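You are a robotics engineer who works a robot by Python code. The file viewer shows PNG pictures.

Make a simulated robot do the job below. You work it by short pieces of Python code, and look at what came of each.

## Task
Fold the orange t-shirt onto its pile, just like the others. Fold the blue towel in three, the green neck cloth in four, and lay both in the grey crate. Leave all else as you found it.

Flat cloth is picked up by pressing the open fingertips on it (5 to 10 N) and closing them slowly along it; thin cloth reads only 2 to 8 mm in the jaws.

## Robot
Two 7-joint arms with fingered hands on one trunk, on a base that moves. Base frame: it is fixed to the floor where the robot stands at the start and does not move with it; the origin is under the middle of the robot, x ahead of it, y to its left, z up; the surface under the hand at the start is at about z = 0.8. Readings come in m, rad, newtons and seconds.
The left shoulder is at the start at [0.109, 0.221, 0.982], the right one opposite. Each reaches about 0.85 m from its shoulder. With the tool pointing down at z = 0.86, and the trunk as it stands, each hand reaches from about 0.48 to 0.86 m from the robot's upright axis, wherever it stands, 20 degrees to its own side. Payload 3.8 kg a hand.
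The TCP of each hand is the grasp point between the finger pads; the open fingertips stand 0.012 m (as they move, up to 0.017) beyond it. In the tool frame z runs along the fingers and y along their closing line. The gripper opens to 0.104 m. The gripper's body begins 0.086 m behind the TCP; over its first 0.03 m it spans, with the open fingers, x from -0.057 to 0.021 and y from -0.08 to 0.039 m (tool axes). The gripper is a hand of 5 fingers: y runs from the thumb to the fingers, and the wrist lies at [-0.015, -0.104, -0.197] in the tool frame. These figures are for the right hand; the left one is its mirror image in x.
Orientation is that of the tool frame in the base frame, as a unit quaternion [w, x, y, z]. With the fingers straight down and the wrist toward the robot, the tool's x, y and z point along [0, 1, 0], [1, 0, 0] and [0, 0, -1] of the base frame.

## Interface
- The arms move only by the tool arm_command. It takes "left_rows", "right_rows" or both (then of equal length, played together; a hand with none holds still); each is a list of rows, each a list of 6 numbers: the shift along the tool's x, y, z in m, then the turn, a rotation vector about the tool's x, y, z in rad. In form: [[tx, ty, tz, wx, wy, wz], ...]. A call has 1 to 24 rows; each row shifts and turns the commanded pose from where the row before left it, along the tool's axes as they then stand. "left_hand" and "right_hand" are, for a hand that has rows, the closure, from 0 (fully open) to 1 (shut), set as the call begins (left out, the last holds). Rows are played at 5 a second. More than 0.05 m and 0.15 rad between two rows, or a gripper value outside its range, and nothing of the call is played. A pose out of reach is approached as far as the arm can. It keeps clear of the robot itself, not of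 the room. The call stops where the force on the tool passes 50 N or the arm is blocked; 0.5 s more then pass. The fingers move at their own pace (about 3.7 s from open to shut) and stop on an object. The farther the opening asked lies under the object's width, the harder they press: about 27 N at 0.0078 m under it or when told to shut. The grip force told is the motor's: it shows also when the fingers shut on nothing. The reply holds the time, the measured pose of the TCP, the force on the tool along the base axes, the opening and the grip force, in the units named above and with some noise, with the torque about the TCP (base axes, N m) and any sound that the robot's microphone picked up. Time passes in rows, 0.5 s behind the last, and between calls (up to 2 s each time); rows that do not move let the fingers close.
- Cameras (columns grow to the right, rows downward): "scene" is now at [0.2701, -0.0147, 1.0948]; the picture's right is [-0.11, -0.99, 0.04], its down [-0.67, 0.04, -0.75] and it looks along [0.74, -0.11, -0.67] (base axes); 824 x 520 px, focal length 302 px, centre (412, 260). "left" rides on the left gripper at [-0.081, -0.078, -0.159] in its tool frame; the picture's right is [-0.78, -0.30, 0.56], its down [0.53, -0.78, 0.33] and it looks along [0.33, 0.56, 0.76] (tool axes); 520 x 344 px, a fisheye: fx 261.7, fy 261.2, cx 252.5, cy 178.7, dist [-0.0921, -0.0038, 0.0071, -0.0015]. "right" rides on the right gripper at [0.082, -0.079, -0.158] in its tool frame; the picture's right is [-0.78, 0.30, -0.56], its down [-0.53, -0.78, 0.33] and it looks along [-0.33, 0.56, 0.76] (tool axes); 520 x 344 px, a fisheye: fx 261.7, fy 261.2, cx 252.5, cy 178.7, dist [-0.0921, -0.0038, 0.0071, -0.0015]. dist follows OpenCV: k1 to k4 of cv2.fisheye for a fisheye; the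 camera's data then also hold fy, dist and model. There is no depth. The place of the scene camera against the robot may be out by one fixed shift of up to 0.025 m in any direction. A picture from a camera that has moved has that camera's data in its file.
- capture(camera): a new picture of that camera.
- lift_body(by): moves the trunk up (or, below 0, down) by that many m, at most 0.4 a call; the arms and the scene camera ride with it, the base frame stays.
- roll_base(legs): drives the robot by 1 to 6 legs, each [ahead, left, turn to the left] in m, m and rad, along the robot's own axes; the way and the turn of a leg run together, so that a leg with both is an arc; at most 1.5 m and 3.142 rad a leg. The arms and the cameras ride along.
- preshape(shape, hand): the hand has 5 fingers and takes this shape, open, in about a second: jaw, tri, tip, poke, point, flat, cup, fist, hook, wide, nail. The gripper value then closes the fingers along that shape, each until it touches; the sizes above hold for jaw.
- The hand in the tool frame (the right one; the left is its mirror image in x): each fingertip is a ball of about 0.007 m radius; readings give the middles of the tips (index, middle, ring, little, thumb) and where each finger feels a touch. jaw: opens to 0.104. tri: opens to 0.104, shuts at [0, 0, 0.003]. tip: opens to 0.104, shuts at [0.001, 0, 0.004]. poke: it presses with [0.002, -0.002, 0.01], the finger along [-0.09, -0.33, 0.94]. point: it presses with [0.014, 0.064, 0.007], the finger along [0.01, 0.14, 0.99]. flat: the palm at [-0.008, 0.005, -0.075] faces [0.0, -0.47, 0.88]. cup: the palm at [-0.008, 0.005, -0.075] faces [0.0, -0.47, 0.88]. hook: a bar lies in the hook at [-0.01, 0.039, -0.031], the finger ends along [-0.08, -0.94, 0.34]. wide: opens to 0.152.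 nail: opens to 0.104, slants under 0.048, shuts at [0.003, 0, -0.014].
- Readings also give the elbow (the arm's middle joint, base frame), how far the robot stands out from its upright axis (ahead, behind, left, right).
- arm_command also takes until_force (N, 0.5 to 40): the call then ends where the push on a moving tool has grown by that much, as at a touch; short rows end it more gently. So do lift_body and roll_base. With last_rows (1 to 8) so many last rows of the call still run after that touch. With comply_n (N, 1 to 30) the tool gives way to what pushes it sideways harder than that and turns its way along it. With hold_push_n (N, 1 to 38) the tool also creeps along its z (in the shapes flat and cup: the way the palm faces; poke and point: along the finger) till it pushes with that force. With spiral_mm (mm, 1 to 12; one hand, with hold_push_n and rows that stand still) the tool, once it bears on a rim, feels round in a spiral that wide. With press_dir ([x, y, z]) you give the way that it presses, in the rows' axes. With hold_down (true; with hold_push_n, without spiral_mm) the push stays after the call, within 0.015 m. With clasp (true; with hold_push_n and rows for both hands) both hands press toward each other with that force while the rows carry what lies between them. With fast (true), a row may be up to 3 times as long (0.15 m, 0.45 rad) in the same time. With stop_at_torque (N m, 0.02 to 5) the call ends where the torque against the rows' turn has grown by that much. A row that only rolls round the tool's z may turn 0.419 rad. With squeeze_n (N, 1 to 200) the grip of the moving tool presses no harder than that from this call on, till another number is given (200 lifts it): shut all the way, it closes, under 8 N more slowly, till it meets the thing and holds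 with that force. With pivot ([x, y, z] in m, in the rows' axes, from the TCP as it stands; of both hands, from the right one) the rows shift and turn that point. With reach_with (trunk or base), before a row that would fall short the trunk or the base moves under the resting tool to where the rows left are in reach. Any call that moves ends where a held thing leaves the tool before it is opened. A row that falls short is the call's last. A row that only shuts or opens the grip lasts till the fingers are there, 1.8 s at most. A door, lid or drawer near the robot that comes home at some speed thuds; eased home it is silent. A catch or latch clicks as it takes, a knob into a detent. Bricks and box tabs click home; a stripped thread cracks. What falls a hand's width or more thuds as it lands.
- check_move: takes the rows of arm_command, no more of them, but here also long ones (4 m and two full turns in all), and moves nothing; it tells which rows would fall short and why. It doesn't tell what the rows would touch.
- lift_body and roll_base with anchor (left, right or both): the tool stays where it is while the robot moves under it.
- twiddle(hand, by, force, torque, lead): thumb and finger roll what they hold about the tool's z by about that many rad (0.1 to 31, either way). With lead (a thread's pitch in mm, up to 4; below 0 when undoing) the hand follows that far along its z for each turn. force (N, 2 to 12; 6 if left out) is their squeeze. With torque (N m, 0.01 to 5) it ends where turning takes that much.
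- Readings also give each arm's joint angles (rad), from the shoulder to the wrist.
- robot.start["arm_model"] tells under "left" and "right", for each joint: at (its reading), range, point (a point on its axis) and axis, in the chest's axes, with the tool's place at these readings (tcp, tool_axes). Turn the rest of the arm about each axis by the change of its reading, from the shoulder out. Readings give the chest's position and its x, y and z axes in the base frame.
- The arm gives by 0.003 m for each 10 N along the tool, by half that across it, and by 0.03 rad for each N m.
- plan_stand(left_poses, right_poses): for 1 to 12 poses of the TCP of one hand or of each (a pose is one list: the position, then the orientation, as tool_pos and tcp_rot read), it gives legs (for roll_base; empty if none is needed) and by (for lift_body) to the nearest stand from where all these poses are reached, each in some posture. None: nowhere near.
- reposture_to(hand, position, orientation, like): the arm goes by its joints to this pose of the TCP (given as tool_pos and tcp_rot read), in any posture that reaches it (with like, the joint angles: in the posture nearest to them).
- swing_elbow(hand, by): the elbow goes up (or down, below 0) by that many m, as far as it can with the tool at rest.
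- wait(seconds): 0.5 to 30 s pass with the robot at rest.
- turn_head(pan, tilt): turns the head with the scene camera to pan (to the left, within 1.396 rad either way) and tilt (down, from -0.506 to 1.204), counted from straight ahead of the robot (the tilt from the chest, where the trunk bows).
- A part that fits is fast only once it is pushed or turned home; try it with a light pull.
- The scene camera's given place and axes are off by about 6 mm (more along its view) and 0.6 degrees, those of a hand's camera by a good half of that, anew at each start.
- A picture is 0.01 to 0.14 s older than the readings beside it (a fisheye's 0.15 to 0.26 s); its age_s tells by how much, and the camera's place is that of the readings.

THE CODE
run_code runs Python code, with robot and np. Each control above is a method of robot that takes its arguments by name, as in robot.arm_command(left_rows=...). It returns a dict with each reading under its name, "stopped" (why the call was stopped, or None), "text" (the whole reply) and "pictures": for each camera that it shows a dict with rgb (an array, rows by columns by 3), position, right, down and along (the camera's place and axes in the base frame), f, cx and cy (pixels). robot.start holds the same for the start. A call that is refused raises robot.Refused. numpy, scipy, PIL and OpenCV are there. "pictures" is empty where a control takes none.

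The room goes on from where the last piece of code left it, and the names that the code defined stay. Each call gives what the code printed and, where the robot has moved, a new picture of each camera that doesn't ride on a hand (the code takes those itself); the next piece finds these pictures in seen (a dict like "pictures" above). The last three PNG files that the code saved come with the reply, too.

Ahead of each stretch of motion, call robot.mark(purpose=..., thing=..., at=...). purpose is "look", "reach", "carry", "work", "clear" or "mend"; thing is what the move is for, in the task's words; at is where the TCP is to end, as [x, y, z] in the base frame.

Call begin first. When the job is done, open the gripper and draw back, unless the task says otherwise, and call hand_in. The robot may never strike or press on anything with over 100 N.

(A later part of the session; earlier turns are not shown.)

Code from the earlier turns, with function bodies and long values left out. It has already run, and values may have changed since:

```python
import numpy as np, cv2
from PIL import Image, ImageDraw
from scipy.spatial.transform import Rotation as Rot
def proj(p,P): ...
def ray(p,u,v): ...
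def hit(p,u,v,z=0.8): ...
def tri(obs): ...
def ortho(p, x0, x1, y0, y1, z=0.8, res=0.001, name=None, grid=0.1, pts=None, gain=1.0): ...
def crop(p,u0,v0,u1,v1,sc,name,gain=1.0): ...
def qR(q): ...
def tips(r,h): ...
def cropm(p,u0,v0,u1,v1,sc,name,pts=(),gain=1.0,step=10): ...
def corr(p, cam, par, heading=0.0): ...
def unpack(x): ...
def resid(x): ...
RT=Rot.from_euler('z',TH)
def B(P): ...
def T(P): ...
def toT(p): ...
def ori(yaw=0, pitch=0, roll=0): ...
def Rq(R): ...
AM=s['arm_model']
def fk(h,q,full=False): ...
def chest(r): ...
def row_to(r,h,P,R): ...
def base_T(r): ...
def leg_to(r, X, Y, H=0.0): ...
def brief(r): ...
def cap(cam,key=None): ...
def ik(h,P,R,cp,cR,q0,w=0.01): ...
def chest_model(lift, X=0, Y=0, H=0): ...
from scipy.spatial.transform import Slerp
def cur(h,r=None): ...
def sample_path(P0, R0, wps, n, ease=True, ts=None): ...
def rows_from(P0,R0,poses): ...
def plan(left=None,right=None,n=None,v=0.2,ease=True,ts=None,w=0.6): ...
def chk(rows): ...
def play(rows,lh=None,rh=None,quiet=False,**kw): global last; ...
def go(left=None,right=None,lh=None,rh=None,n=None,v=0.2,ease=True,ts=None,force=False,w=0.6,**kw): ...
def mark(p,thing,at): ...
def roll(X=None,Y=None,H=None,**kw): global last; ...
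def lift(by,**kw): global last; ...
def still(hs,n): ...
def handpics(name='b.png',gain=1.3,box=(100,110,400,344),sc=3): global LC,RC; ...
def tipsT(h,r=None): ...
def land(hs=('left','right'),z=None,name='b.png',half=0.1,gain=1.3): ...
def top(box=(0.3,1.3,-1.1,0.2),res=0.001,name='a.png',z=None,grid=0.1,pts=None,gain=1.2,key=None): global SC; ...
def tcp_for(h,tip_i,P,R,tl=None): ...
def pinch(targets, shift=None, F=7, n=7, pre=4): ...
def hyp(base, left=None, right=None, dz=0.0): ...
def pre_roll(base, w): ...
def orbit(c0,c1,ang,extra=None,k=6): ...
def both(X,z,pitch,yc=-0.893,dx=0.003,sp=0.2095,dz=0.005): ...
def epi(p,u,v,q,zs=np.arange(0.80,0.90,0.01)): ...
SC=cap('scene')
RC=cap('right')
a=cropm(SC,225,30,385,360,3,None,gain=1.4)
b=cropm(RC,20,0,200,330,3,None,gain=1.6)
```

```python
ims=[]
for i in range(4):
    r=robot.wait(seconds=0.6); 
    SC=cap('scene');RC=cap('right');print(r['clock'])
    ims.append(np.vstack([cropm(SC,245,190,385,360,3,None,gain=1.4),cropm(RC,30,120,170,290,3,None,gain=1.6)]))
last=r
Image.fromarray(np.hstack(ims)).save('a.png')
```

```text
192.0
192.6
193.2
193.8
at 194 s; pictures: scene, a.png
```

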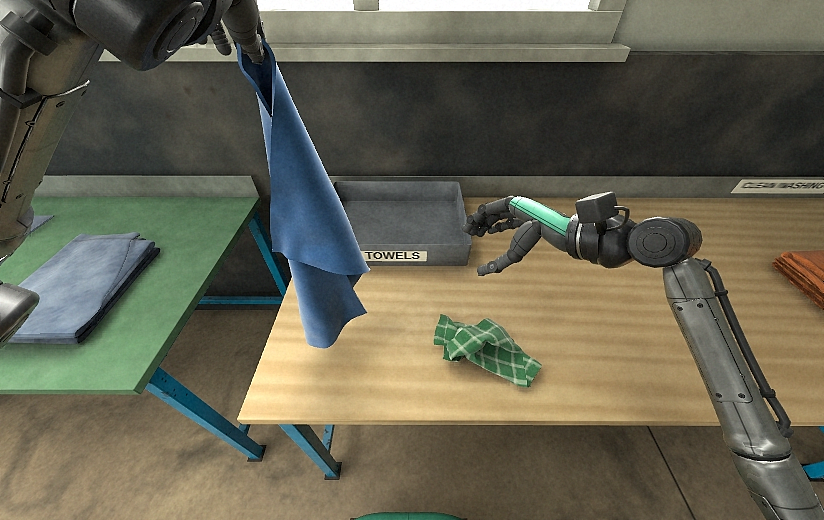

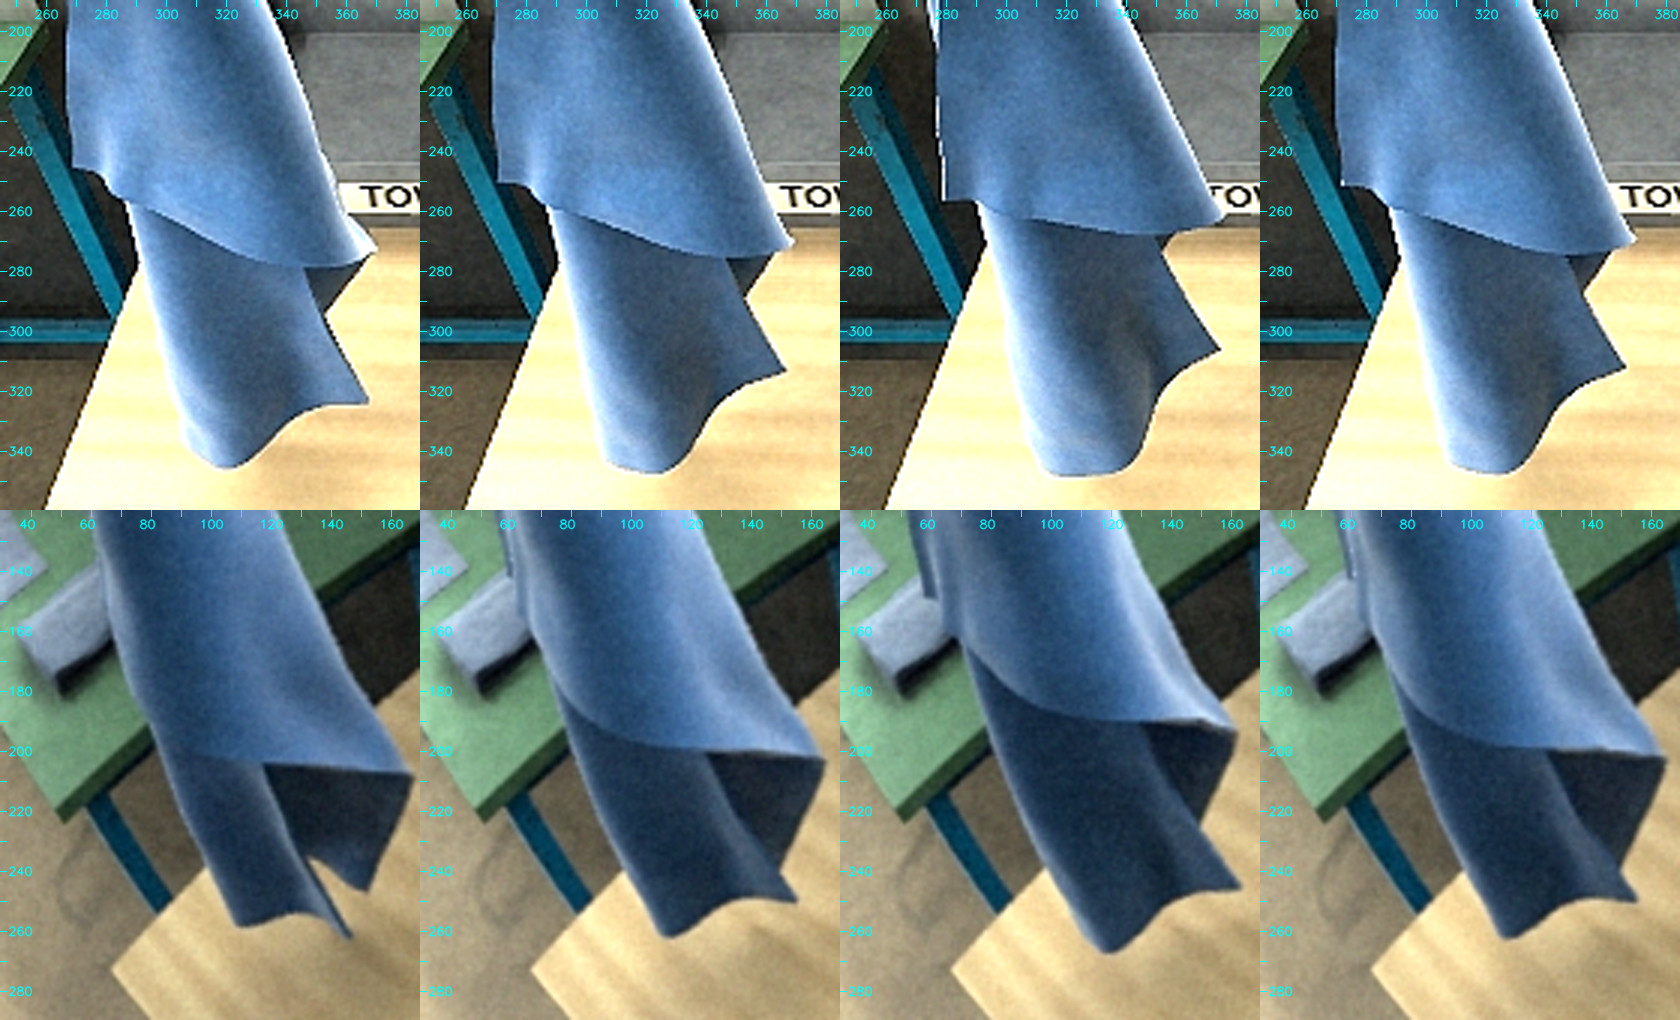

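```python
def frame(z,x):
    z=np.array(z,float);z/=np.linalg.norm(z);x=np.array(x,float);x-=z*(x@z);x/=np.linalg.norm(x)
    return Rot.from_matrix(np.array([x,np.cross(z,x),z]).T)
def shake(az,down=0):
    a,d=np.radians([az,down]); return frame([np.cos(a)*np.cos(d),np.sin(a)*np.cos(d),-np.sin(d)],[0,0,1])
for yl in(0.50,0.42,0.35):
  for yaw,pitch in((50,45),(65,45),(80,45),(65,65)):
    print('L',yl,yaw,pitch,chk(plan(left=[([0.62,yl,1.40],ori(yaw,pitch))]))[:140])
for yr in(0.50,0.42,0.35):
  for az,dn in((-25,0),(-25,25),(-10,20),(5,20)):
    R=shake(az,dn);P=np.array([0.56,yr,1.16])
    print('R',yr,az,dn,chk(plan(right=[(P-0.08*R.apply([0,0,1]),R),(P,R)]))[:140])
```

```text
L 0.5 50 45 every row is in reach
L 0.5 65 45 every row is in reach
L 0.5 80 45 every row is in reach
L 0.5 65 65 every row is in reach
L 0.42 50 45 every row is in reach
L 0.42 65 45 every row is in reach
L 0.42 80 45 left hand would fall short: row 12 (row 12: joint 2, 6 at its end (1 is at the shoulder); short by 0.005 m and 0.052 rad; no clear posture r
L 0.42 65 65 every row is in reach
L 0.35 50 45 every row is in reach
L 0.35 65 45 left hand would fall short: row 10 (row 10: joint 2, 6 at its end (1 is at the shoulder); short by 0.007 m and 0.035 rad; no clear posture r
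L 0.35 80 45 left hand would fall short: row 10, 11, 12 (row 10: joint 2, 6 at its end (1 is at the shoulder); short by 0.012 m and 0.087 rad; no clear p
L 0.35 65 65 left hand would fall short: row 9, 10 (row 9: the arm would meet the robot's body; short by 0.004 m and 0.017 rad; no clear posture reaches 
R 0.5 -25 0 right hand would fall short: row 7, 8, 9, 10, 11, 12, 13 (row 7: the arm would meet the robot's body; short by 0.006 m and 0.052 rad; no cle
R 0.5 -25 25 right hand would fall short: row 7, 8, 9, 10, 11, 12, 13 (row 7: the arm would meet the robot's body; short by 0.01 m and 0.105 rad; no clea
R 0.5 -10 20 right hand would fall short: row 14, 15, 16, 17, 18, 19, 20 (row 14: the arm would meet the robot's body; short by 0.003 m and 0.035 rad; no
R 0.5 5 20 right hand would fall short: row 15, 16, 17 (row 15: the arm would meet the robot's body; short by 0.007 m and 0.105 rad; no clear posture r
R 0.42 -25 0 right hand would fall short: row 9, 10, 11, 12, 13 (row 9: the arm would meet the robot's body; short by 0.005 m and 0.227 rad; no clear pos
R 0.42 -25 25 right hand would fall short: row 8, 9, 10, 11, 12, 13 (row 8: the arm would meet the robot's body; short by 0.007 m and 0.175 rad; no clear 
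R 0.42 -10 20 right hand would fall short: row 17, 18, 19, 20 (row 17: the arm would meet the robot's body; short by 0.003 m and 0.105 rad; no clear postu
R 0.42 5 20 right hand would fall short: row 7 (row 7: joint 4 at its end (1 is at the shoulder); short by 0.009 m and 0.052 rad; the last pose is in re
R 0.35 -25 0 right hand would fall short: row 10, 11, 12, 13 (row 10: the arm would meet the robot's body; short by 0.001 m and 0.157 rad; no clear postu
R 0.35 -25 25 right hand would fall short: row 9, 10, 11, 12, 13 (row 9: the arm would meet the robot's body; short by 0.002 m and 0.157 rad; another post
R 0.35 -10 20 right hand would fall short: row 7, 8, 9 (row 7: joint 4 at its end (1 is at the shoulder); short by 0.005 m and 0.035 rad; the last pose is
R 0.35 5 20 right hand would fall short: row 6, 7, 8, 9, 10, 11, 12, 13, 14, 15 (row 6: joint 4 at its end (1 is at the shoulder); short by 0.006 m and
at 195 s; pictures: scene
```

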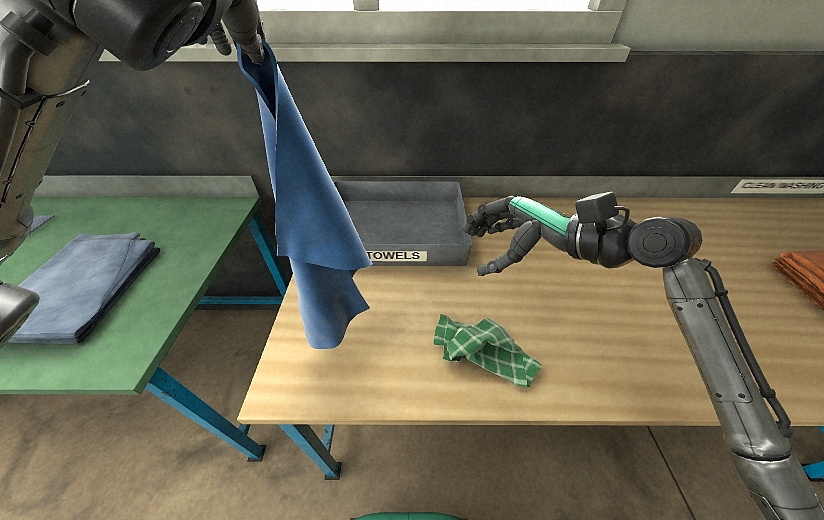

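```python
for X,Y in((0.66,0.5),(0.70,0.5),(0.66,0.44),(0.70,0.44),(0.70,0.38),(0.74,0.42),(0.66,0.56)):
    okL=[(yaw,p) for yaw,p in((50,45),(65,45),(80,45),(95,45),(80,30),(95,30)) if 'every' in chk(plan(left=[([X,Y,1.38],ori(yaw,p))]))]
    okR=[]
    for az,dn in((-20,15),(-5,15),(10,15),(25,15),(40,15),(-5,35),(10,35),(25,35)):
        R=shake(az,dn);P=np.array([X-0.06,Y-0.03,1.14])
        if 'every' in chk(plan(right=[(P-0.06*R.apply([0,0,1]),R),(P,R)])): okR.append((az,dn))
    print(X,Y,okL,okR)
```

```text
0.66 0.5 [(50, 45), (65, 45), (80, 45), (80, 30)] [(10, 15), (25, 15), (40, 15), (25, 35)]
0.7 0.5 [(50, 45), (65, 45), (80, 45), (80, 30)] [(10, 15), (25, 15), (40, 15), (10, 35), (25, 35)]
0.66 0.44 [(50, 45), (65, 45), (80, 30)] [(10, 15), (25, 15), (40, 15), (10, 35), (25, 35)]
0.7 0.44 [(50, 45), (65, 45), (80, 30)] [(10, 15), (25, 15), (40, 15), (10, 35), (25, 35)]
0.7 0.38 [(50, 45), (65, 45)] [(-5, 15), (10, 15), (25, 15), (40, 15), (10, 35), (25, 35)]
0.74 0.42 [(50, 45), (65, 45)] [(-5, 15), (10, 15), (25, 15), (40, 15), (10, 35), (25, 35)]
0.66 0.56 [(50, 45), (65, 45), (80, 45), (95, 45), (80, 30), (95, 30)] [(25, 15), (40, 15), (25, 35)]
at 195 s; pictures: scene
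```

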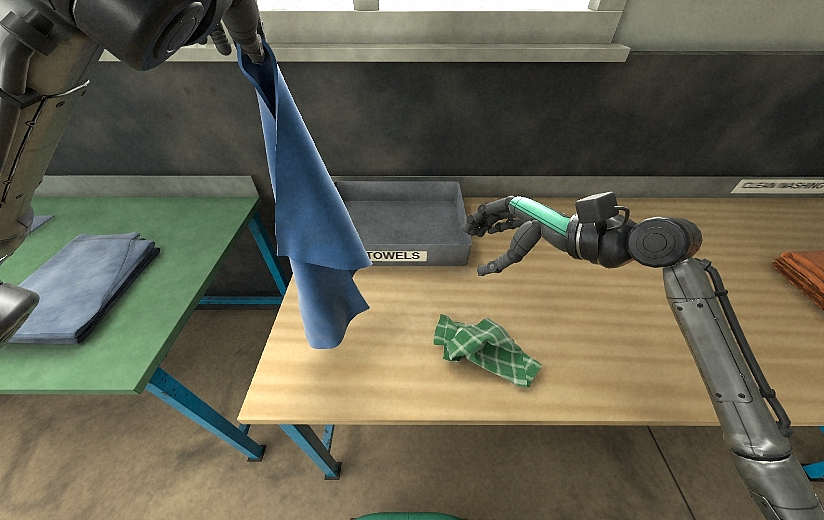

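```python
mark("mend","blue towel",[0.69,0.50,1.38])
go(left=[([0.69,0.50,1.38],ori(80,40))],n=22)
ims=[];obs=[]
for i in range(4):
    r=robot.wait(seconds=0.5); 
    SC=cap('scene');RC=cap('right');obs.append((SC,RC))
    ims.append(np.vstack([cropm(SC,265,150,405,330,3,None,gain=1.4),cropm(RC,50,90,190,270,3,None,gain=1.6)]))
last=r
Image.fromarray(np.hstack(ims)).save('a.png')
```

```text
t 200.3 stopped: None base [0.1204 0.352  0.0039] chest [0.0886 0.3522 1.366 ] bow 0.002 trunk [-0.436, 0.02]
  left [0.6902 0.5008 1.3803] F [-0.4443 -0.3043 -0.3   ] gap 0.0 grip 27.2 q [1.258, -0.407, -0.279, 0.864, -1.417, -2.014, 1.042]
  right [0.5789 0.2398 1.1516] F [0.0976 0.0218 0.1   ] gap 0.0618 grip 0.1 q [0.11, 0.447, -0.045, 2.112, 1.011, -1.114, 0.325]
  > left joints allow a turn about the tool's z of: [2.269, 0.0]
at 202 s; pictures: scene, a.png
```

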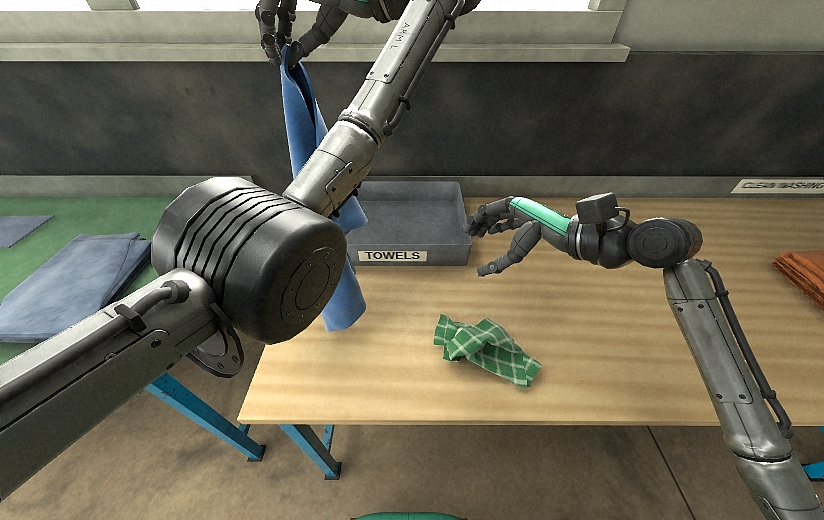

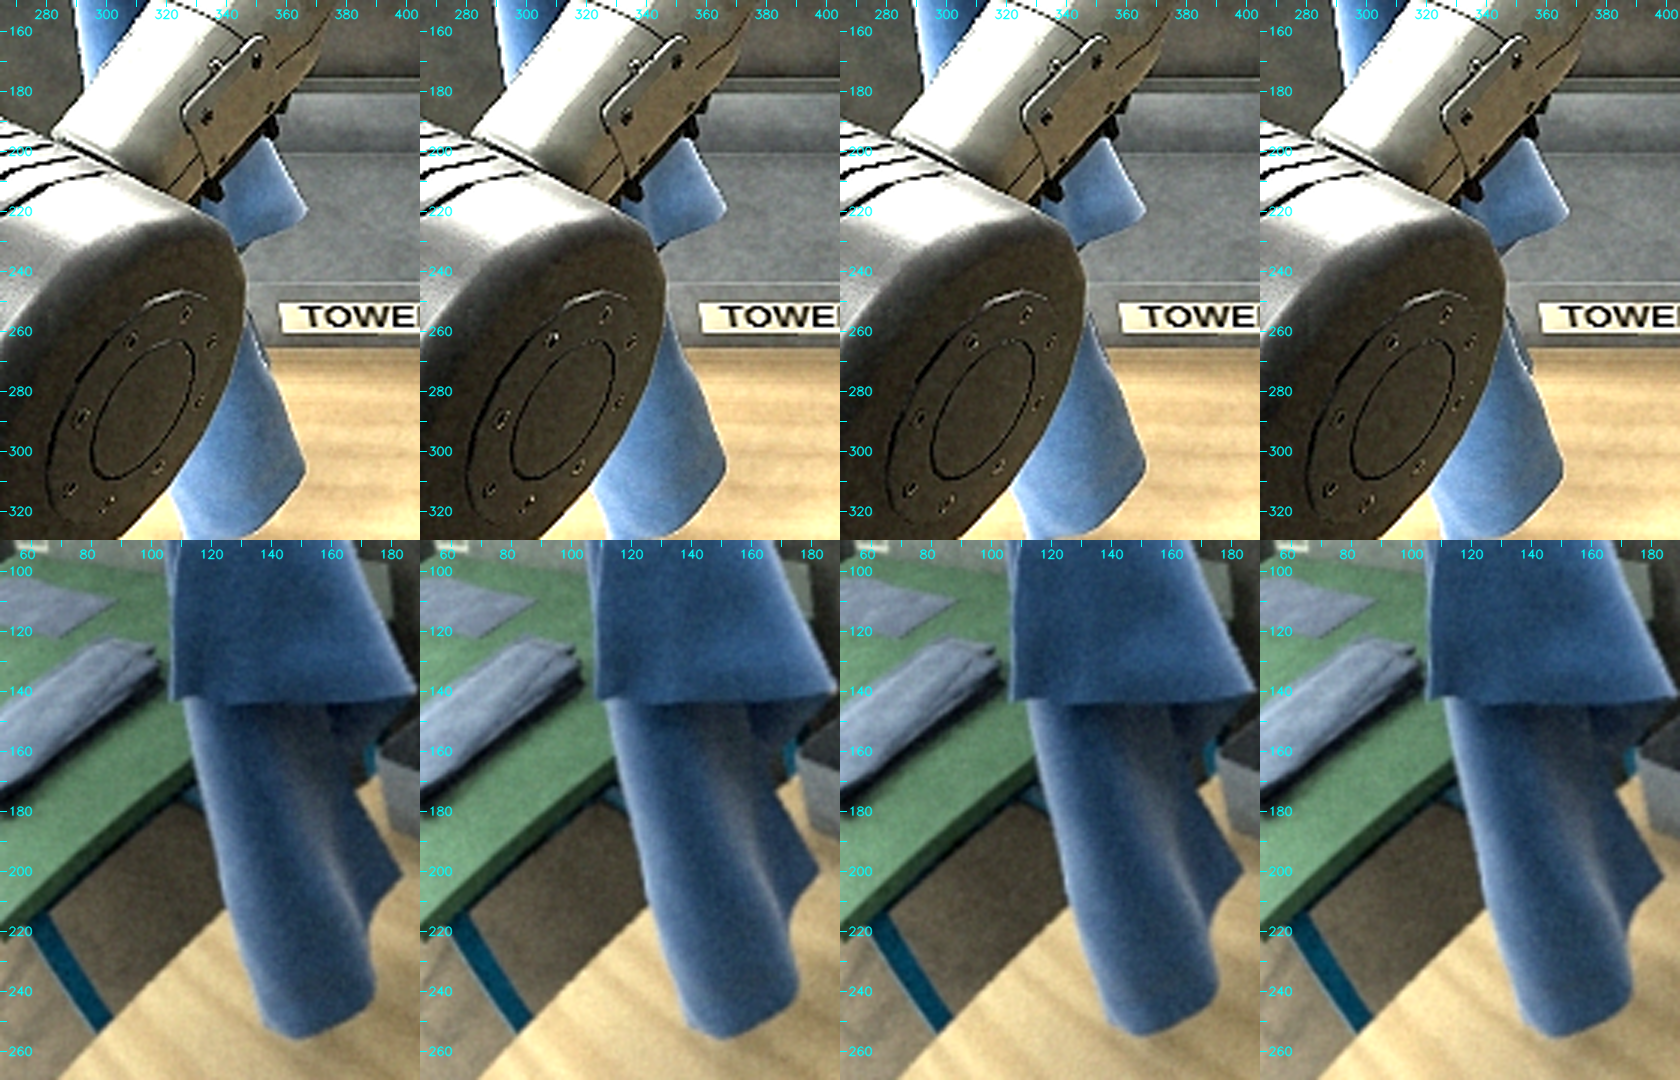

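```python
RC1=cap('right');LC=cap('left');print(T(last['left_elbow']),LC['position'],RC1['position'])
d=ray(RC1,107.5,143);Bp=cur('left')[0]
for t in np.arange(0.24,0.42,0.02):
    P=RC1['position']+t*d;print(round(t,2),P,round(np.linalg.norm(P-Bp),3),proj(LC,P))
a=cropm(LC,220,170,520,344,3,None,gain=1.6,step=20);b=cropm(RC1,40,0,240,261,2,None,gain=1.6,step=20)
Image.fromarray(np.hstack([a,b])).save('a.png')
```

```text
[0.3891 0.4506 1.311 ] [0.7433 0.3257 1.4491] [0.4725 0.1773 1.2955]
0.24 [0.5685 0.372  1.1931] 0.257 [271.4223 442.1468]
0.26 [0.5765 0.3882 1.1846] 0.252 [281.3033 432.5245]
0.28 [0.5845 0.4044 1.1761] 0.249 [290.5599 422.7329]
0.3 [0.5925 0.4206 1.1675] 0.247 [299.1753 412.8899]
0.32 [0.6005 0.4369 1.159 ] 0.247 [307.1491 403.101 ]
0.34 [0.6085 0.4531 1.1505] 0.248 [314.4946 393.4568]
0.36 [0.6165 0.4693 1.1419] 0.251 [321.2355 384.0316]
0.38 [0.6245 0.4855 1.1334] 0.255 [327.4037 374.8834]
0.4 [0.6325 0.5018 1.1249] 0.261 [333.0358 366.055 ]
at 202 s; pictures: a.png
```

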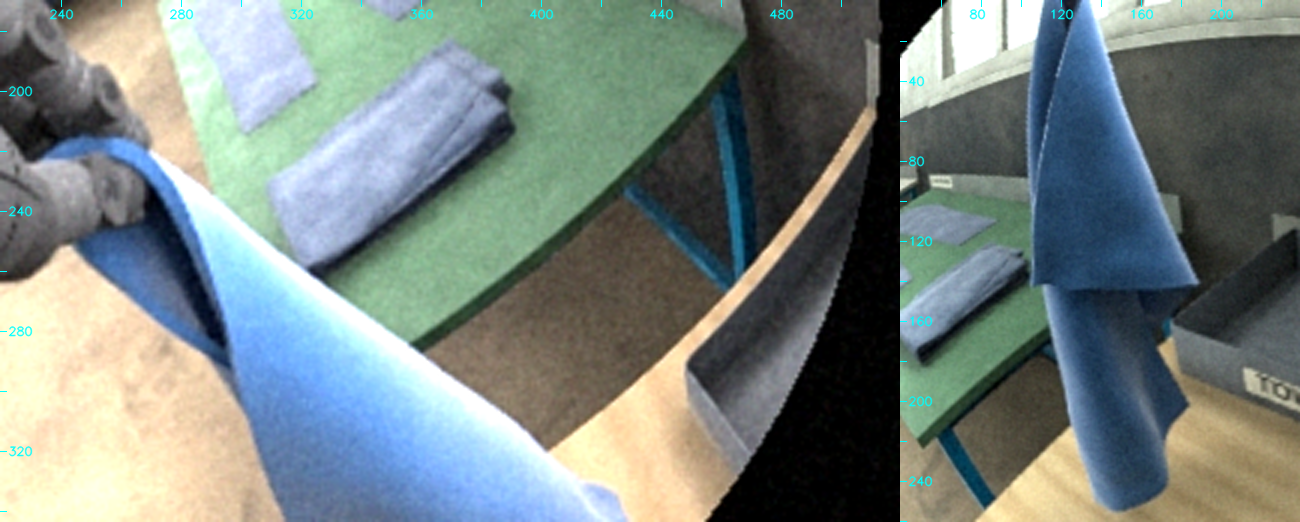

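```python
def chestT(): 
    cp,cR=chest(last); return T(cp),RT.inv().as_matrix()@cR
def iks(h,P,R,n=60,seed=0):
    rng=np.random.default_rng(seed);lo,hi=np.array(AM[h]['range']).T;cp,cR=chestT();out=[]
    for i in range(n):
        q,e=ik(h,P,R,cp,cR,lo+(hi-lo)*rng.random(7))
        if e<1.5e-3: out.append((cp+cR@fk(h,q,True)[2][3],q))
    return sorted(out,key=lambda x:x[0][2])
for e,q in iks('left',*cur('left'),n=80): print(e,np.round(q,2))
for az,dn,rl in((15,20,0),(25,20,0),(15,35,0),(25,35,0),(15,20,30),(15,20,45),(25,20,45),(25,35,30)):
    R=shake(az,dn)*Rot.from_euler('z',rl,degrees=True);P=np.array([0.635,0.475,1.15])
    print(az,dn,rl,'cam',P+R.apply([0.082,-0.079,-0.158]),chk(plan(right=[(P-0.07*R.apply([0,0,1]),R),(P,R)]))[:130])
```

```text
[0.3733 0.4876 1.5027] [ 2.17 -0.24 -2.5   0.86  1.5  -1.98  1.9 ]
[0.3733 0.4876 1.5028] [ 2.17 -0.24 -2.5   0.86 -1.64  1.98 -1.24]
[0.3733 0.4875 1.5028] [ 2.17 -0.24 -2.5   0.86  1.5  -1.98  1.9 ]
[0.3733 0.4877 1.5028] [ 2.17 -0.24 -2.5   0.86 -1.64  1.98 -1.24]
[0.3733 0.4876 1.5029] [ 2.17 -0.24 -2.5   0.86  1.5  -1.98  1.9 ]
[0.3733 0.4877 1.5029] [ 2.17 -0.24 -2.5   0.86 -1.65  1.98 -1.24]
[0.3733 0.4877 1.5029] [ 2.17 -0.24 -2.5   0.86  1.5  -1.98  1.9 ]
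[0.3712 0.4843 1.5043] [ 2.18 -0.25 -2.53  0.86 -1.61  1.96 -1.24]
[0.3712 0.4842 1.5044] [ 2.18 -0.25 -2.54  0.86 -1.6   1.96 -1.24]
[0.3712 0.4842 1.5044] [ 2.18 -0.25 -2.54  0.86  1.54 -1.96  1.9 ]
[0.3712 0.4842 1.5044] [ 2.18 -0.25 -2.54  0.86 -1.6   1.96 -1.24]
[0.3712 0.4843 1.5044] [ 2.18 -0.25 -2.53  0.86 -1.61  1.96 -1.24]
[0.3711 0.4843 1.5047] [ 2.18 -0.25 -2.54  0.86 -1.6   1.96 -1.24]
15 20 0 cam [0.4982 0.5201 1.2811] right hand would fall short: row 12, 13, 14, 15, 16, 17, 18, 19 (row 12: the arm would meet the other arm; short by 0.013 m and 0.
25 20 0 cam [0.4925 0.4957 1.2811] right hand would fall short: row 12, 13, 14 (row 12: the arm would meet the other arm; short by 0.014 m and 0.105 rad; another pos
15 35 0 cam [0.535  0.53   1.3078] right hand would fall short: row 10, 11, 12, 13, 14, 15, 16, 17, 18, 19 (row 10: the arm would meet the robot's body; short by 0.0
25 35 0 cam [0.5269 0.5118 1.3078] right hand would fall short: row 10, 11, 12, 13, 14, 15, 16, 17 (row 10: the arm would meet the robot's body; short by 0.012 m and
15 20 30 cam [0.521  0.4728 1.3079] right hand would fall short: row 14, 15, 16, 17, 18, 19, 20, 21, 22, 23 (row 14: the arm would meet the other arm; short by 0.011 
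15 20 45 cam [0.5297 0.4446 1.311 ] right hand would fall short: row 8, 9, 10, 11, 12, 13 (row 8: the arm would meet the robot's body; short by 0.011 m and 0.122 rad;
25 20 45 cam [0.5366 0.4268 1.311 ] right hand would fall short: row 16, 17, 18, 19, 20, 21, 22, 23, 24 (row 16: the arm would meet the other arm; short by 0.011 m an
25 35 30 cam [0.5636 0.4719 1.3312] right hand would fall short: row 13, 14, 15, 16, 17, 18, 19, 20, 21, 22 (row 13: the arm would meet the robot's body; short by 0.0
at 202 s; pictures: scene
```

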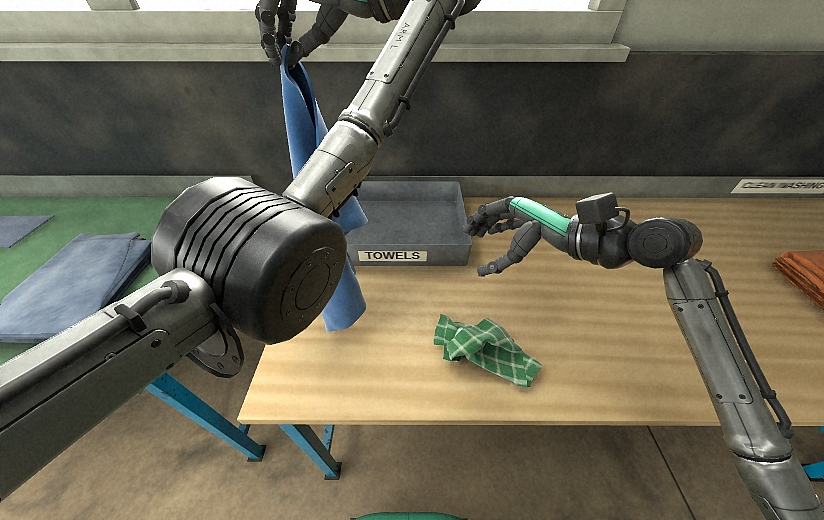

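```python
for az in(0,10,20,30):
  for dn,rl in((0,0),(-15,0),(-25,0),(0,-25),(10,-30)):
    R=shake(az,dn)*Rot.from_euler('z',rl,degrees=True);P=np.array([0.635,0.475,1.15])
    print(az,dn,rl,chk(plan(right=[([0.575,0.33,1.12],shake(az+15,dn)*Rot.from_euler('z',rl,degrees=True)),(P-0.06*R.apply([0,0,1]),R),(P,R)]))[:170])
```

```text
0 0 0 right hand would fall short: row 10, 11, 12, 13 (row 10: the arm would meet the robot's body; short by 0.01 m and 0.017 rad; no clear posture reaches the last pose from h
0 -15 0 right hand would fall short: row 8, 9, 10, 11, 12, 13, 14 (row 8: joint 7 at its end (1 is at the shoulder); short by 0.018 m and 0.227 rad; no clear posture reaches the 
0 -25 0 right hand would fall short: row 11, 12, 13, 14 (row 11: the arm would meet the robot's body; short by 0.044 m and 0.07 rad; no clear posture reaches the last pose from h
0 0 -25 right hand would fall short: row 18, 20, 23 (row 18: the arm would meet the robot's body; short by 0.004 m and 0.0 rad; the last pose is in reach with the trunk moved by 
0 10 -30 right hand would fall short: row 19 (row 19: the arm would meet the robot's body; short by 0.009 m and 0.035 rad; no clear posture reaches the last pose from here; it doe
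10 0 0 right hand would fall short: row 20, 21, 22, 23, 24 (row 20: the arm would meet the robot's body; short by 0.008 m and 0.017 rad; another posture of the arm reaches the l
10 -15 0 right hand would fall short: row 8, 13 (row 8: the arm would meet the robot's body; short by 0.009 m and 0.105 rad; the last pose is in reach with the trunk moved by -0.1
10 -25 0 right hand would fall short: row 11, 12, 13 (row 11: the arm would meet the robot's body; short by 0.041 m and 0.087 rad; the last pose is in reach with the trunk moved b
10 0 -25 every row is in reach
10 10 -30 every row is in reach
20 0 0 right hand would fall short: row 22 (row 22: the arm would meet the robot's body; short by 0.005 m and 0.0 rad; the last pose is in reach with the trunk moved by -0.05 m;
20 -15 0 every row is in reach
20 -25 0 right hand would fall short: row 11 (row 11: the arm would meet the robot's body; short by 0.01 m and 0.017 rad; the last pose is in reach with the trunk moved by -0.35 m
20 0 -25 every row is in reach
20 10 -30 every row is in reach
30 0 0 right hand would fall short: row 16 (row 16: the arm would meet the robot's body; short by 0.027 m and 0.052 rad; another posture of the arm reaches the last pose; with r
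30 -15 0 every row is in reach
30 -25 0 right hand would fall short: row 23 (row 23: the arm would meet the robot's body; short by 0.014 m and 0.0 rad; the last pose is in reach with the trunk moved by -0.4 m; 
30 0 -25 every row is in reach
30 10 -30 every row is in reach
at 202 s; pictures: scene
```

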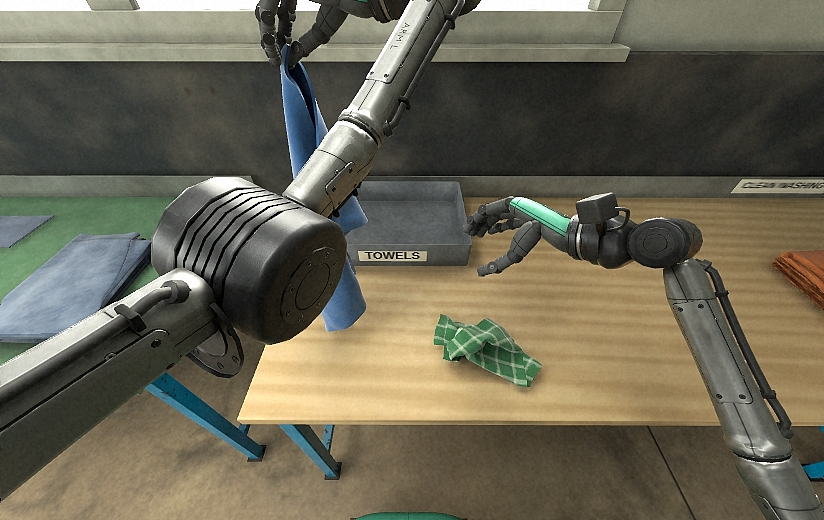

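```python
RA=shake(12,5)*Rot.from_euler('z',-25,degrees=True);PA=np.array([0.635,0.475,1.15])
mark("mend","blue towel",PA)
go(right=[([0.575,0.33,1.125],shake(27,5)*Rot.from_euler('z',-25,degrees=True)),(PA-0.06*RA.apply([0,0,1]),RA)],rh=0.62,v=0.16,w=0.6)
RC=cap('right');SC=cap('scene')
cropm(RC,120,100,380,344,4,'a.png',gain=1.6,step=10);
```

```text
t 209.4 stopped: None base [0.1204 0.352  0.0039] chest [0.0885 0.352  1.3657] bow 0.002 trunk [-0.436, 0.02]
  left [0.6899 0.5008 1.3802] F [-0.2491 -0.2606 -0.4   ] gap 0.0 grip 26.7 q [1.258, -0.407, -0.279, 0.866, -1.415, -2.012, 1.042]
  right [0.5771 0.4629 1.156 ] F [-0.1091  0.488   0.3   ] gap 0.039 grip 0.1 q [0.38, -0.147, -1.206, 1.421, -1.456, -1.59, 2.613]
  > right joints allow a turn about the tool's z of: [0.0, -3.491]
at 209 s; pictures: scene, a.png
```

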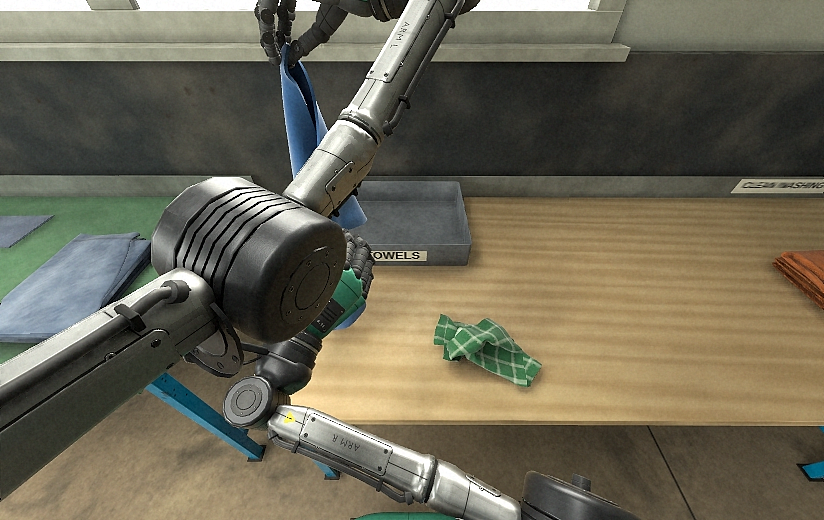

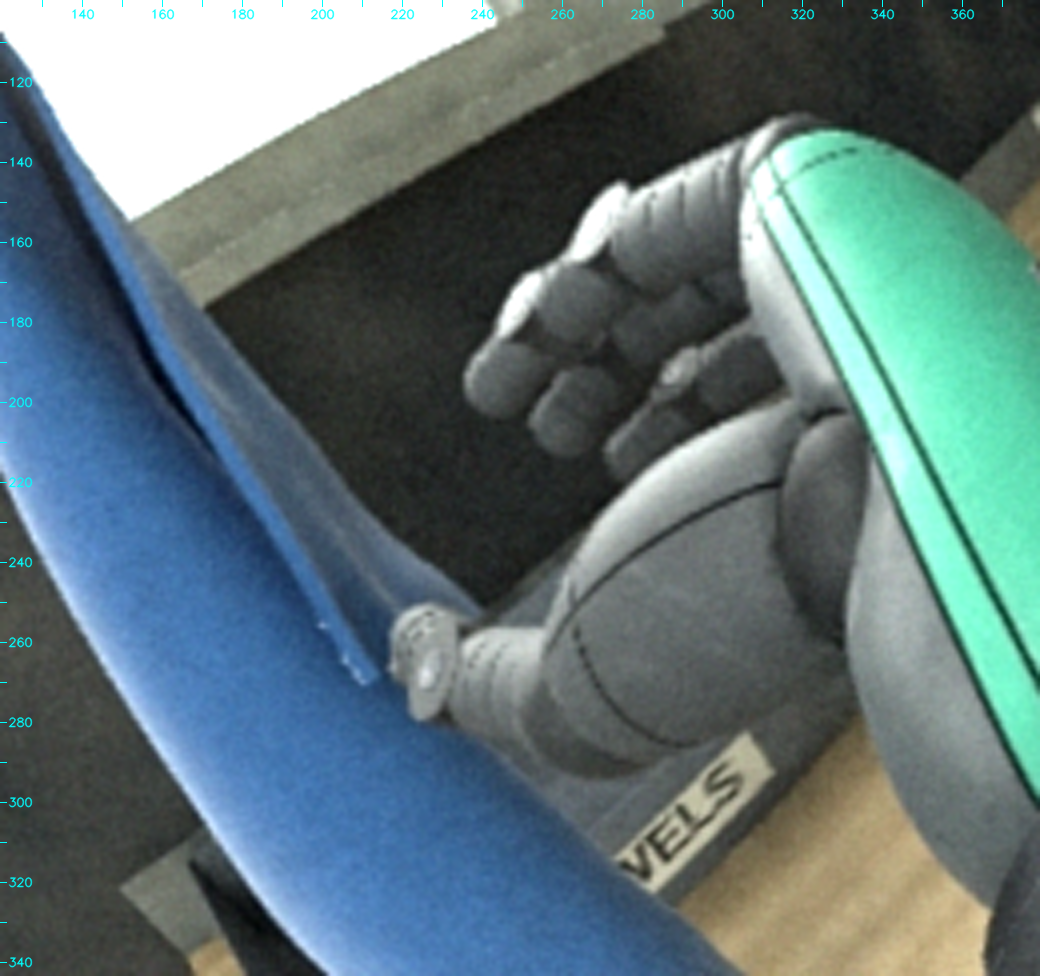

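```python
RC2=RC
A,e=tri([(RC1,107.5,143),(RC2,211,270)]);print(A,e)
# inner roll: left silhouette rays at the corner's height
def at_z(p,u,v,z): 
    d=ray(p,u,v); return d[:2]/np.linalg.norm(d[:2]), hit(p,u,v,z)
print('RC1',RC1['position'],'RC2',RC2['position'])
for uv in[(111,143),(111,135),(188,141)]: print('RC1',uv,at_z(RC1,*uv,A[2]))
for uv in[(140,255),(160,288),(175,312),(240,251),(210,224),(255,300),(280,325)]: print('RC2',uv,at_z(RC2,*uv,A[2]))
print(tri([(RC1,188,141),(SC,367,221)]))
for uv in[(120,143.5),(135,144),(150,144),(170,143)]:
    d=ray(RC1,*uv);print(uv,[(np.round(RC1['position']+t*d,3).tolist(),np.round(proj(RC2,RC1['position']+t*d)).tolist()) for t in(0.34,0.37,0.40)])
print(tipsT('right'))
```

```text
[0.6282 0.4936 1.128 ] [array([0.1, 0.8]), array([-1.1, -0.7])]
RC1 [0.4725 0.1773 1.2955] RC2 [0.408  0.5292 1.2065]
RC1 (111, 143) (array([0.4558, 0.8901]), array([0.6322, 0.4892, 1.128 ]))
RC1 (111, 135) (array([0.4644, 0.8856]), array([0.648 , 0.5121, 1.128 ]))
RC1 (188, 141) (array([0.7256, 0.6882]), array([0.6849, 0.3788, 1.128 ]))
RC2 (140, 255) (array([0.9994, 0.0342]), array([0.968 , 0.5484, 1.128 ]))
RC2 (160, 288) (array([0.9985, 0.0543]), array([0.6777, 0.5439, 1.128 ]))
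RC2 (175, 312) (array([0.9971, 0.0755]), array([0.5991, 0.5437, 1.128 ]))
RC2 (240, 251) (array([ 0.9537, -0.3008]), array([0.6154, 0.4638, 1.128 ]))
RC2 (210, 224) (array([ 0.9639, -0.2663]), array([0.7882, 0.4242, 1.128 ]))
RC2 (255, 300) (array([ 0.974 , -0.2265]), array([0.5363, 0.4994, 1.128 ]))
RC2 (280, 325) (array([ 0.971 , -0.2389]), array([0.5026, 0.5059, 1.128 ]))
(array([0.7414, 0.4347, 1.0779]), [array([-0.7,  2.6]), array([-0.1, -2.1])])
(120, 143.5) [([0.622, 0.443, 1.144], [244.0, 222.0]), ([0.635, 0.466, 1.131], [227.0, 248.0]), ([0.648, 0.49, 1.118], [212.0, 271.0])]
(135, 144) [([0.637, 0.43, 1.138], [250.0, 220.0]), ([0.651, 0.452, 1.124], [235.0, 244.0]), ([0.666, 0.474, 1.11], [221.0, 265.0])]
(150, 144) [([0.651, 0.416, 1.133], [255.0, 217.0]), ([0.667, 0.437, 1.118], [242.0, 238.0]), ([0.683, 0.459, 1.104], [229.0, 258.0])]
(170, 143) [([0.67, 0.398, 1.128], [261.0, 211.0]), ([0.688, 0.417, 1.114], [249.0, 231.0]), ([0.705, 0.437, 1.099], [237.0, 249.0])]
[[0.5868 0.4441 1.1714]
 [0.5868 0.4359 1.1572]
 [0.5829 0.4261 1.142 ]
 [0.5723 0.4164 1.1312]
 [0.5737 0.4881 1.1443]]
at 209 s; pictures: none, as the robot has not moved
```

```python
PA=np.array([0.646,0.488,1.151])
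for az in(2,6,12):
    R=shake(az,5)*Rot.from_euler('z',-25,degrees=True)
    W=[(PA-0.035*R.apply([0,0,1])+[0,0.007,0],R),(PA+[0,0.002,0],R)]
    t=chk(plan(right=W,v=0.08));print(az,t[:150])
    if 'every' in t: break
RA=R
go(right=W,rh=0.58,v=0.08)
RC=cap('right')
cropm(RC,150,130,350,320,5,'a.png',gain=1.6,step=10,pts=[cur('right')[0]]);
```

```text
2 right hand would fall short: row 3, 4 (row 3: the arm would meet the robot's body; short by 0.008 m and 0.035 rad; no clear posture reaches the last p
6 right hand would fall short: row 6 (row 6: the arm would meet the robot's body; short by 0.009 m and 0.0 rad; the last pose is in reach with the trunk
12 every row is in reach
t 212.5 stopped: None base [0.1204 0.352  0.0039] chest [0.0887 0.3525 1.3664] bow 0.002 trunk [-0.436, 0.02]
  left [0.6903 0.5012 1.3798] F [-0.3467 -0.2824 -0.5   ] gap 0.0 grip 26.9 q [1.257, -0.407, -0.279, 0.866, -1.415, -2.012, 1.042]
  right [0.6453 0.4907 1.1498] F [-0.4018  0.4225  0.5   ] gap 0.0422 grip 0.0 q [0.799, -0.236, -1.482, 1.061, -0.956, -1.716, 2.848]
  > right joints allow a turn about the tool's z of: [0.175, -3.491]
at 213 s; pictures: scene, a.png
```

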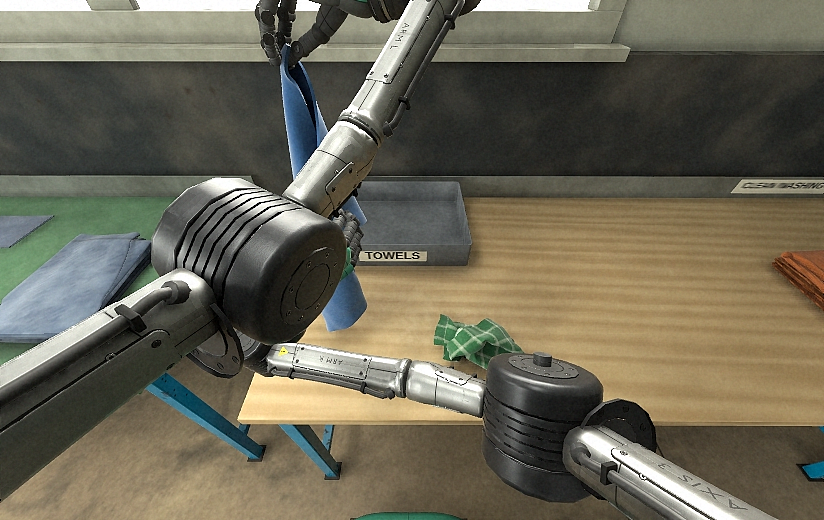

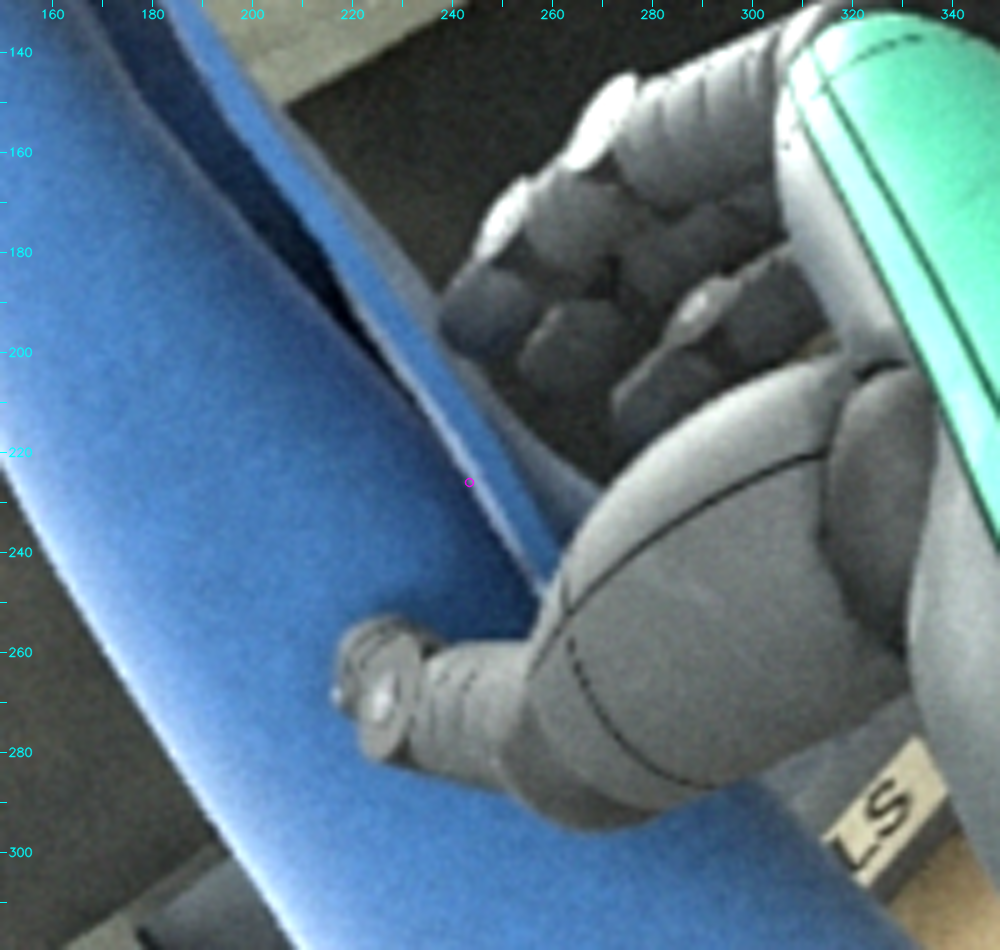

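```python
play(still(['right'],9),rh=1)
print(last['right_fingertips'])
RC=cap('right')
cropm(RC,150,130,350,320,5,'a.png',gain=1.6,step=10);
```

```text
t 216.4 stopped: None base [0.1204 0.352  0.0039] chest [0.0887 0.3524 1.3664] bow 0.002 trunk [-0.436, 0.02]
  left [0.6902 0.5011 1.3798] F [-0.4443 -0.3043 -0.8   ] gap 0.0 grip 26.6 q [1.255, -0.407, -0.279, 0.866, -1.415, -2.012, 1.042]
  right [0.6452 0.4907 1.1499] F [-0.2824  0.3467  0.7   ] gap 0.0 grip 27.4 q [0.799, -0.236, -1.482, 1.063, -0.956, -1.716, 2.848]
  > right joints allow a turn about the tool's z of: [0.175, -3.491]
[[0.0072, 0.0039, 0.0051], [-0.0132, 0.0033, 0.0039], [-0.028, -0.0006, 0.0013], [-0.0427, 0.0012, -0.0119], [-0.0018, -0.0062, 0.0032]]
at 216 s; pictures: scene, a.png
```

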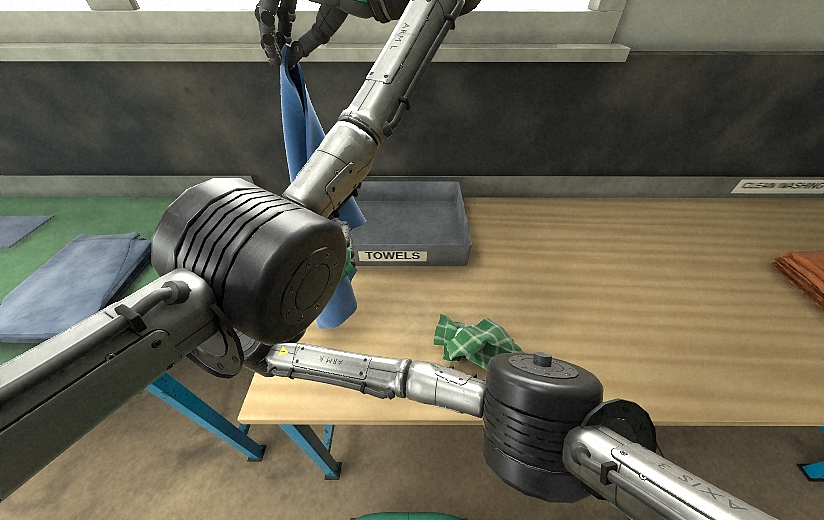

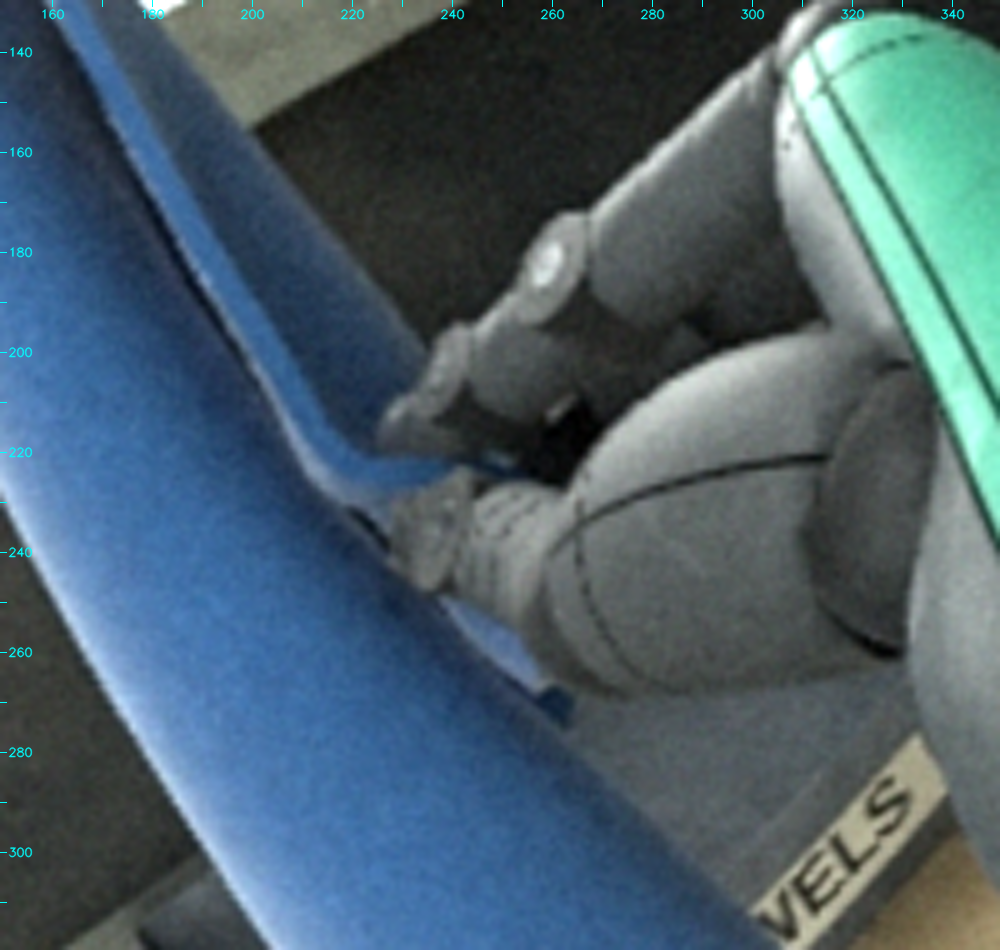

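```python
mark("work","blue towel",[0.64,0.26,1.36])
Rend=ori(12,48,0)
sl=Slerp([0,1],Rot.concatenate([cur('right')[1],Rend]))
WL=[([0.685,0.50,1.378],ori(60,42)),([0.67,0.50,1.372],ori(35,45)),([0.655,0.50,1.366],ori(10,47)),([0.64,0.50,1.36],ori(-12,48))]
WR=[([0.635,0.42,1.168],sl(0.2)),([0.635,0.345,1.205],sl(0.45)),([0.638,0.285,1.275],sl(0.73)),([0.64,0.262,1.36],Rend)]
print([np.linalg.norm(np.array(a[0])-b[0]) for a,b in zip(WL,WR)])
go(left=WL,right=WR,v=0.12,w=0.5,ts=[0.25,0.5,0.75,1])
handpics(box=(0,100,360,344),sc=2)
```

```text
[np.float64(0.23021728866442676), np.float64(0.230518979695816), np.float64(0.23408331850005898), np.float64(0.238)]
t 221.4 stopped: None base [0.1203 0.352  0.0039] chest [0.0886 0.3521 1.3651] bow 0.002 trunk [-0.436, 0.02]
  left [0.6395 0.4988 1.36  ] F [-0.0103 -0.4122  0.6   ] gap 0.0 grip 27.2 q [0.538, 0.463, -0.22, 2.309, 0.274, -1.203, 0.407]
  right [0.6401 0.2619 1.3601] F [0.0643 0.6292 0.    ] gap 0.0 grip 26.7 q [1.461, 0.991, -1.288, 2.278, 0.271, -1.105, 1.319]
  > left joints allow a turn about the tool's z of: [4.014, -1.745]
  > right joints allow a turn about the tool's z of: [1.745, -0.873]
at 221 s; pictures: scene, b.png
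```

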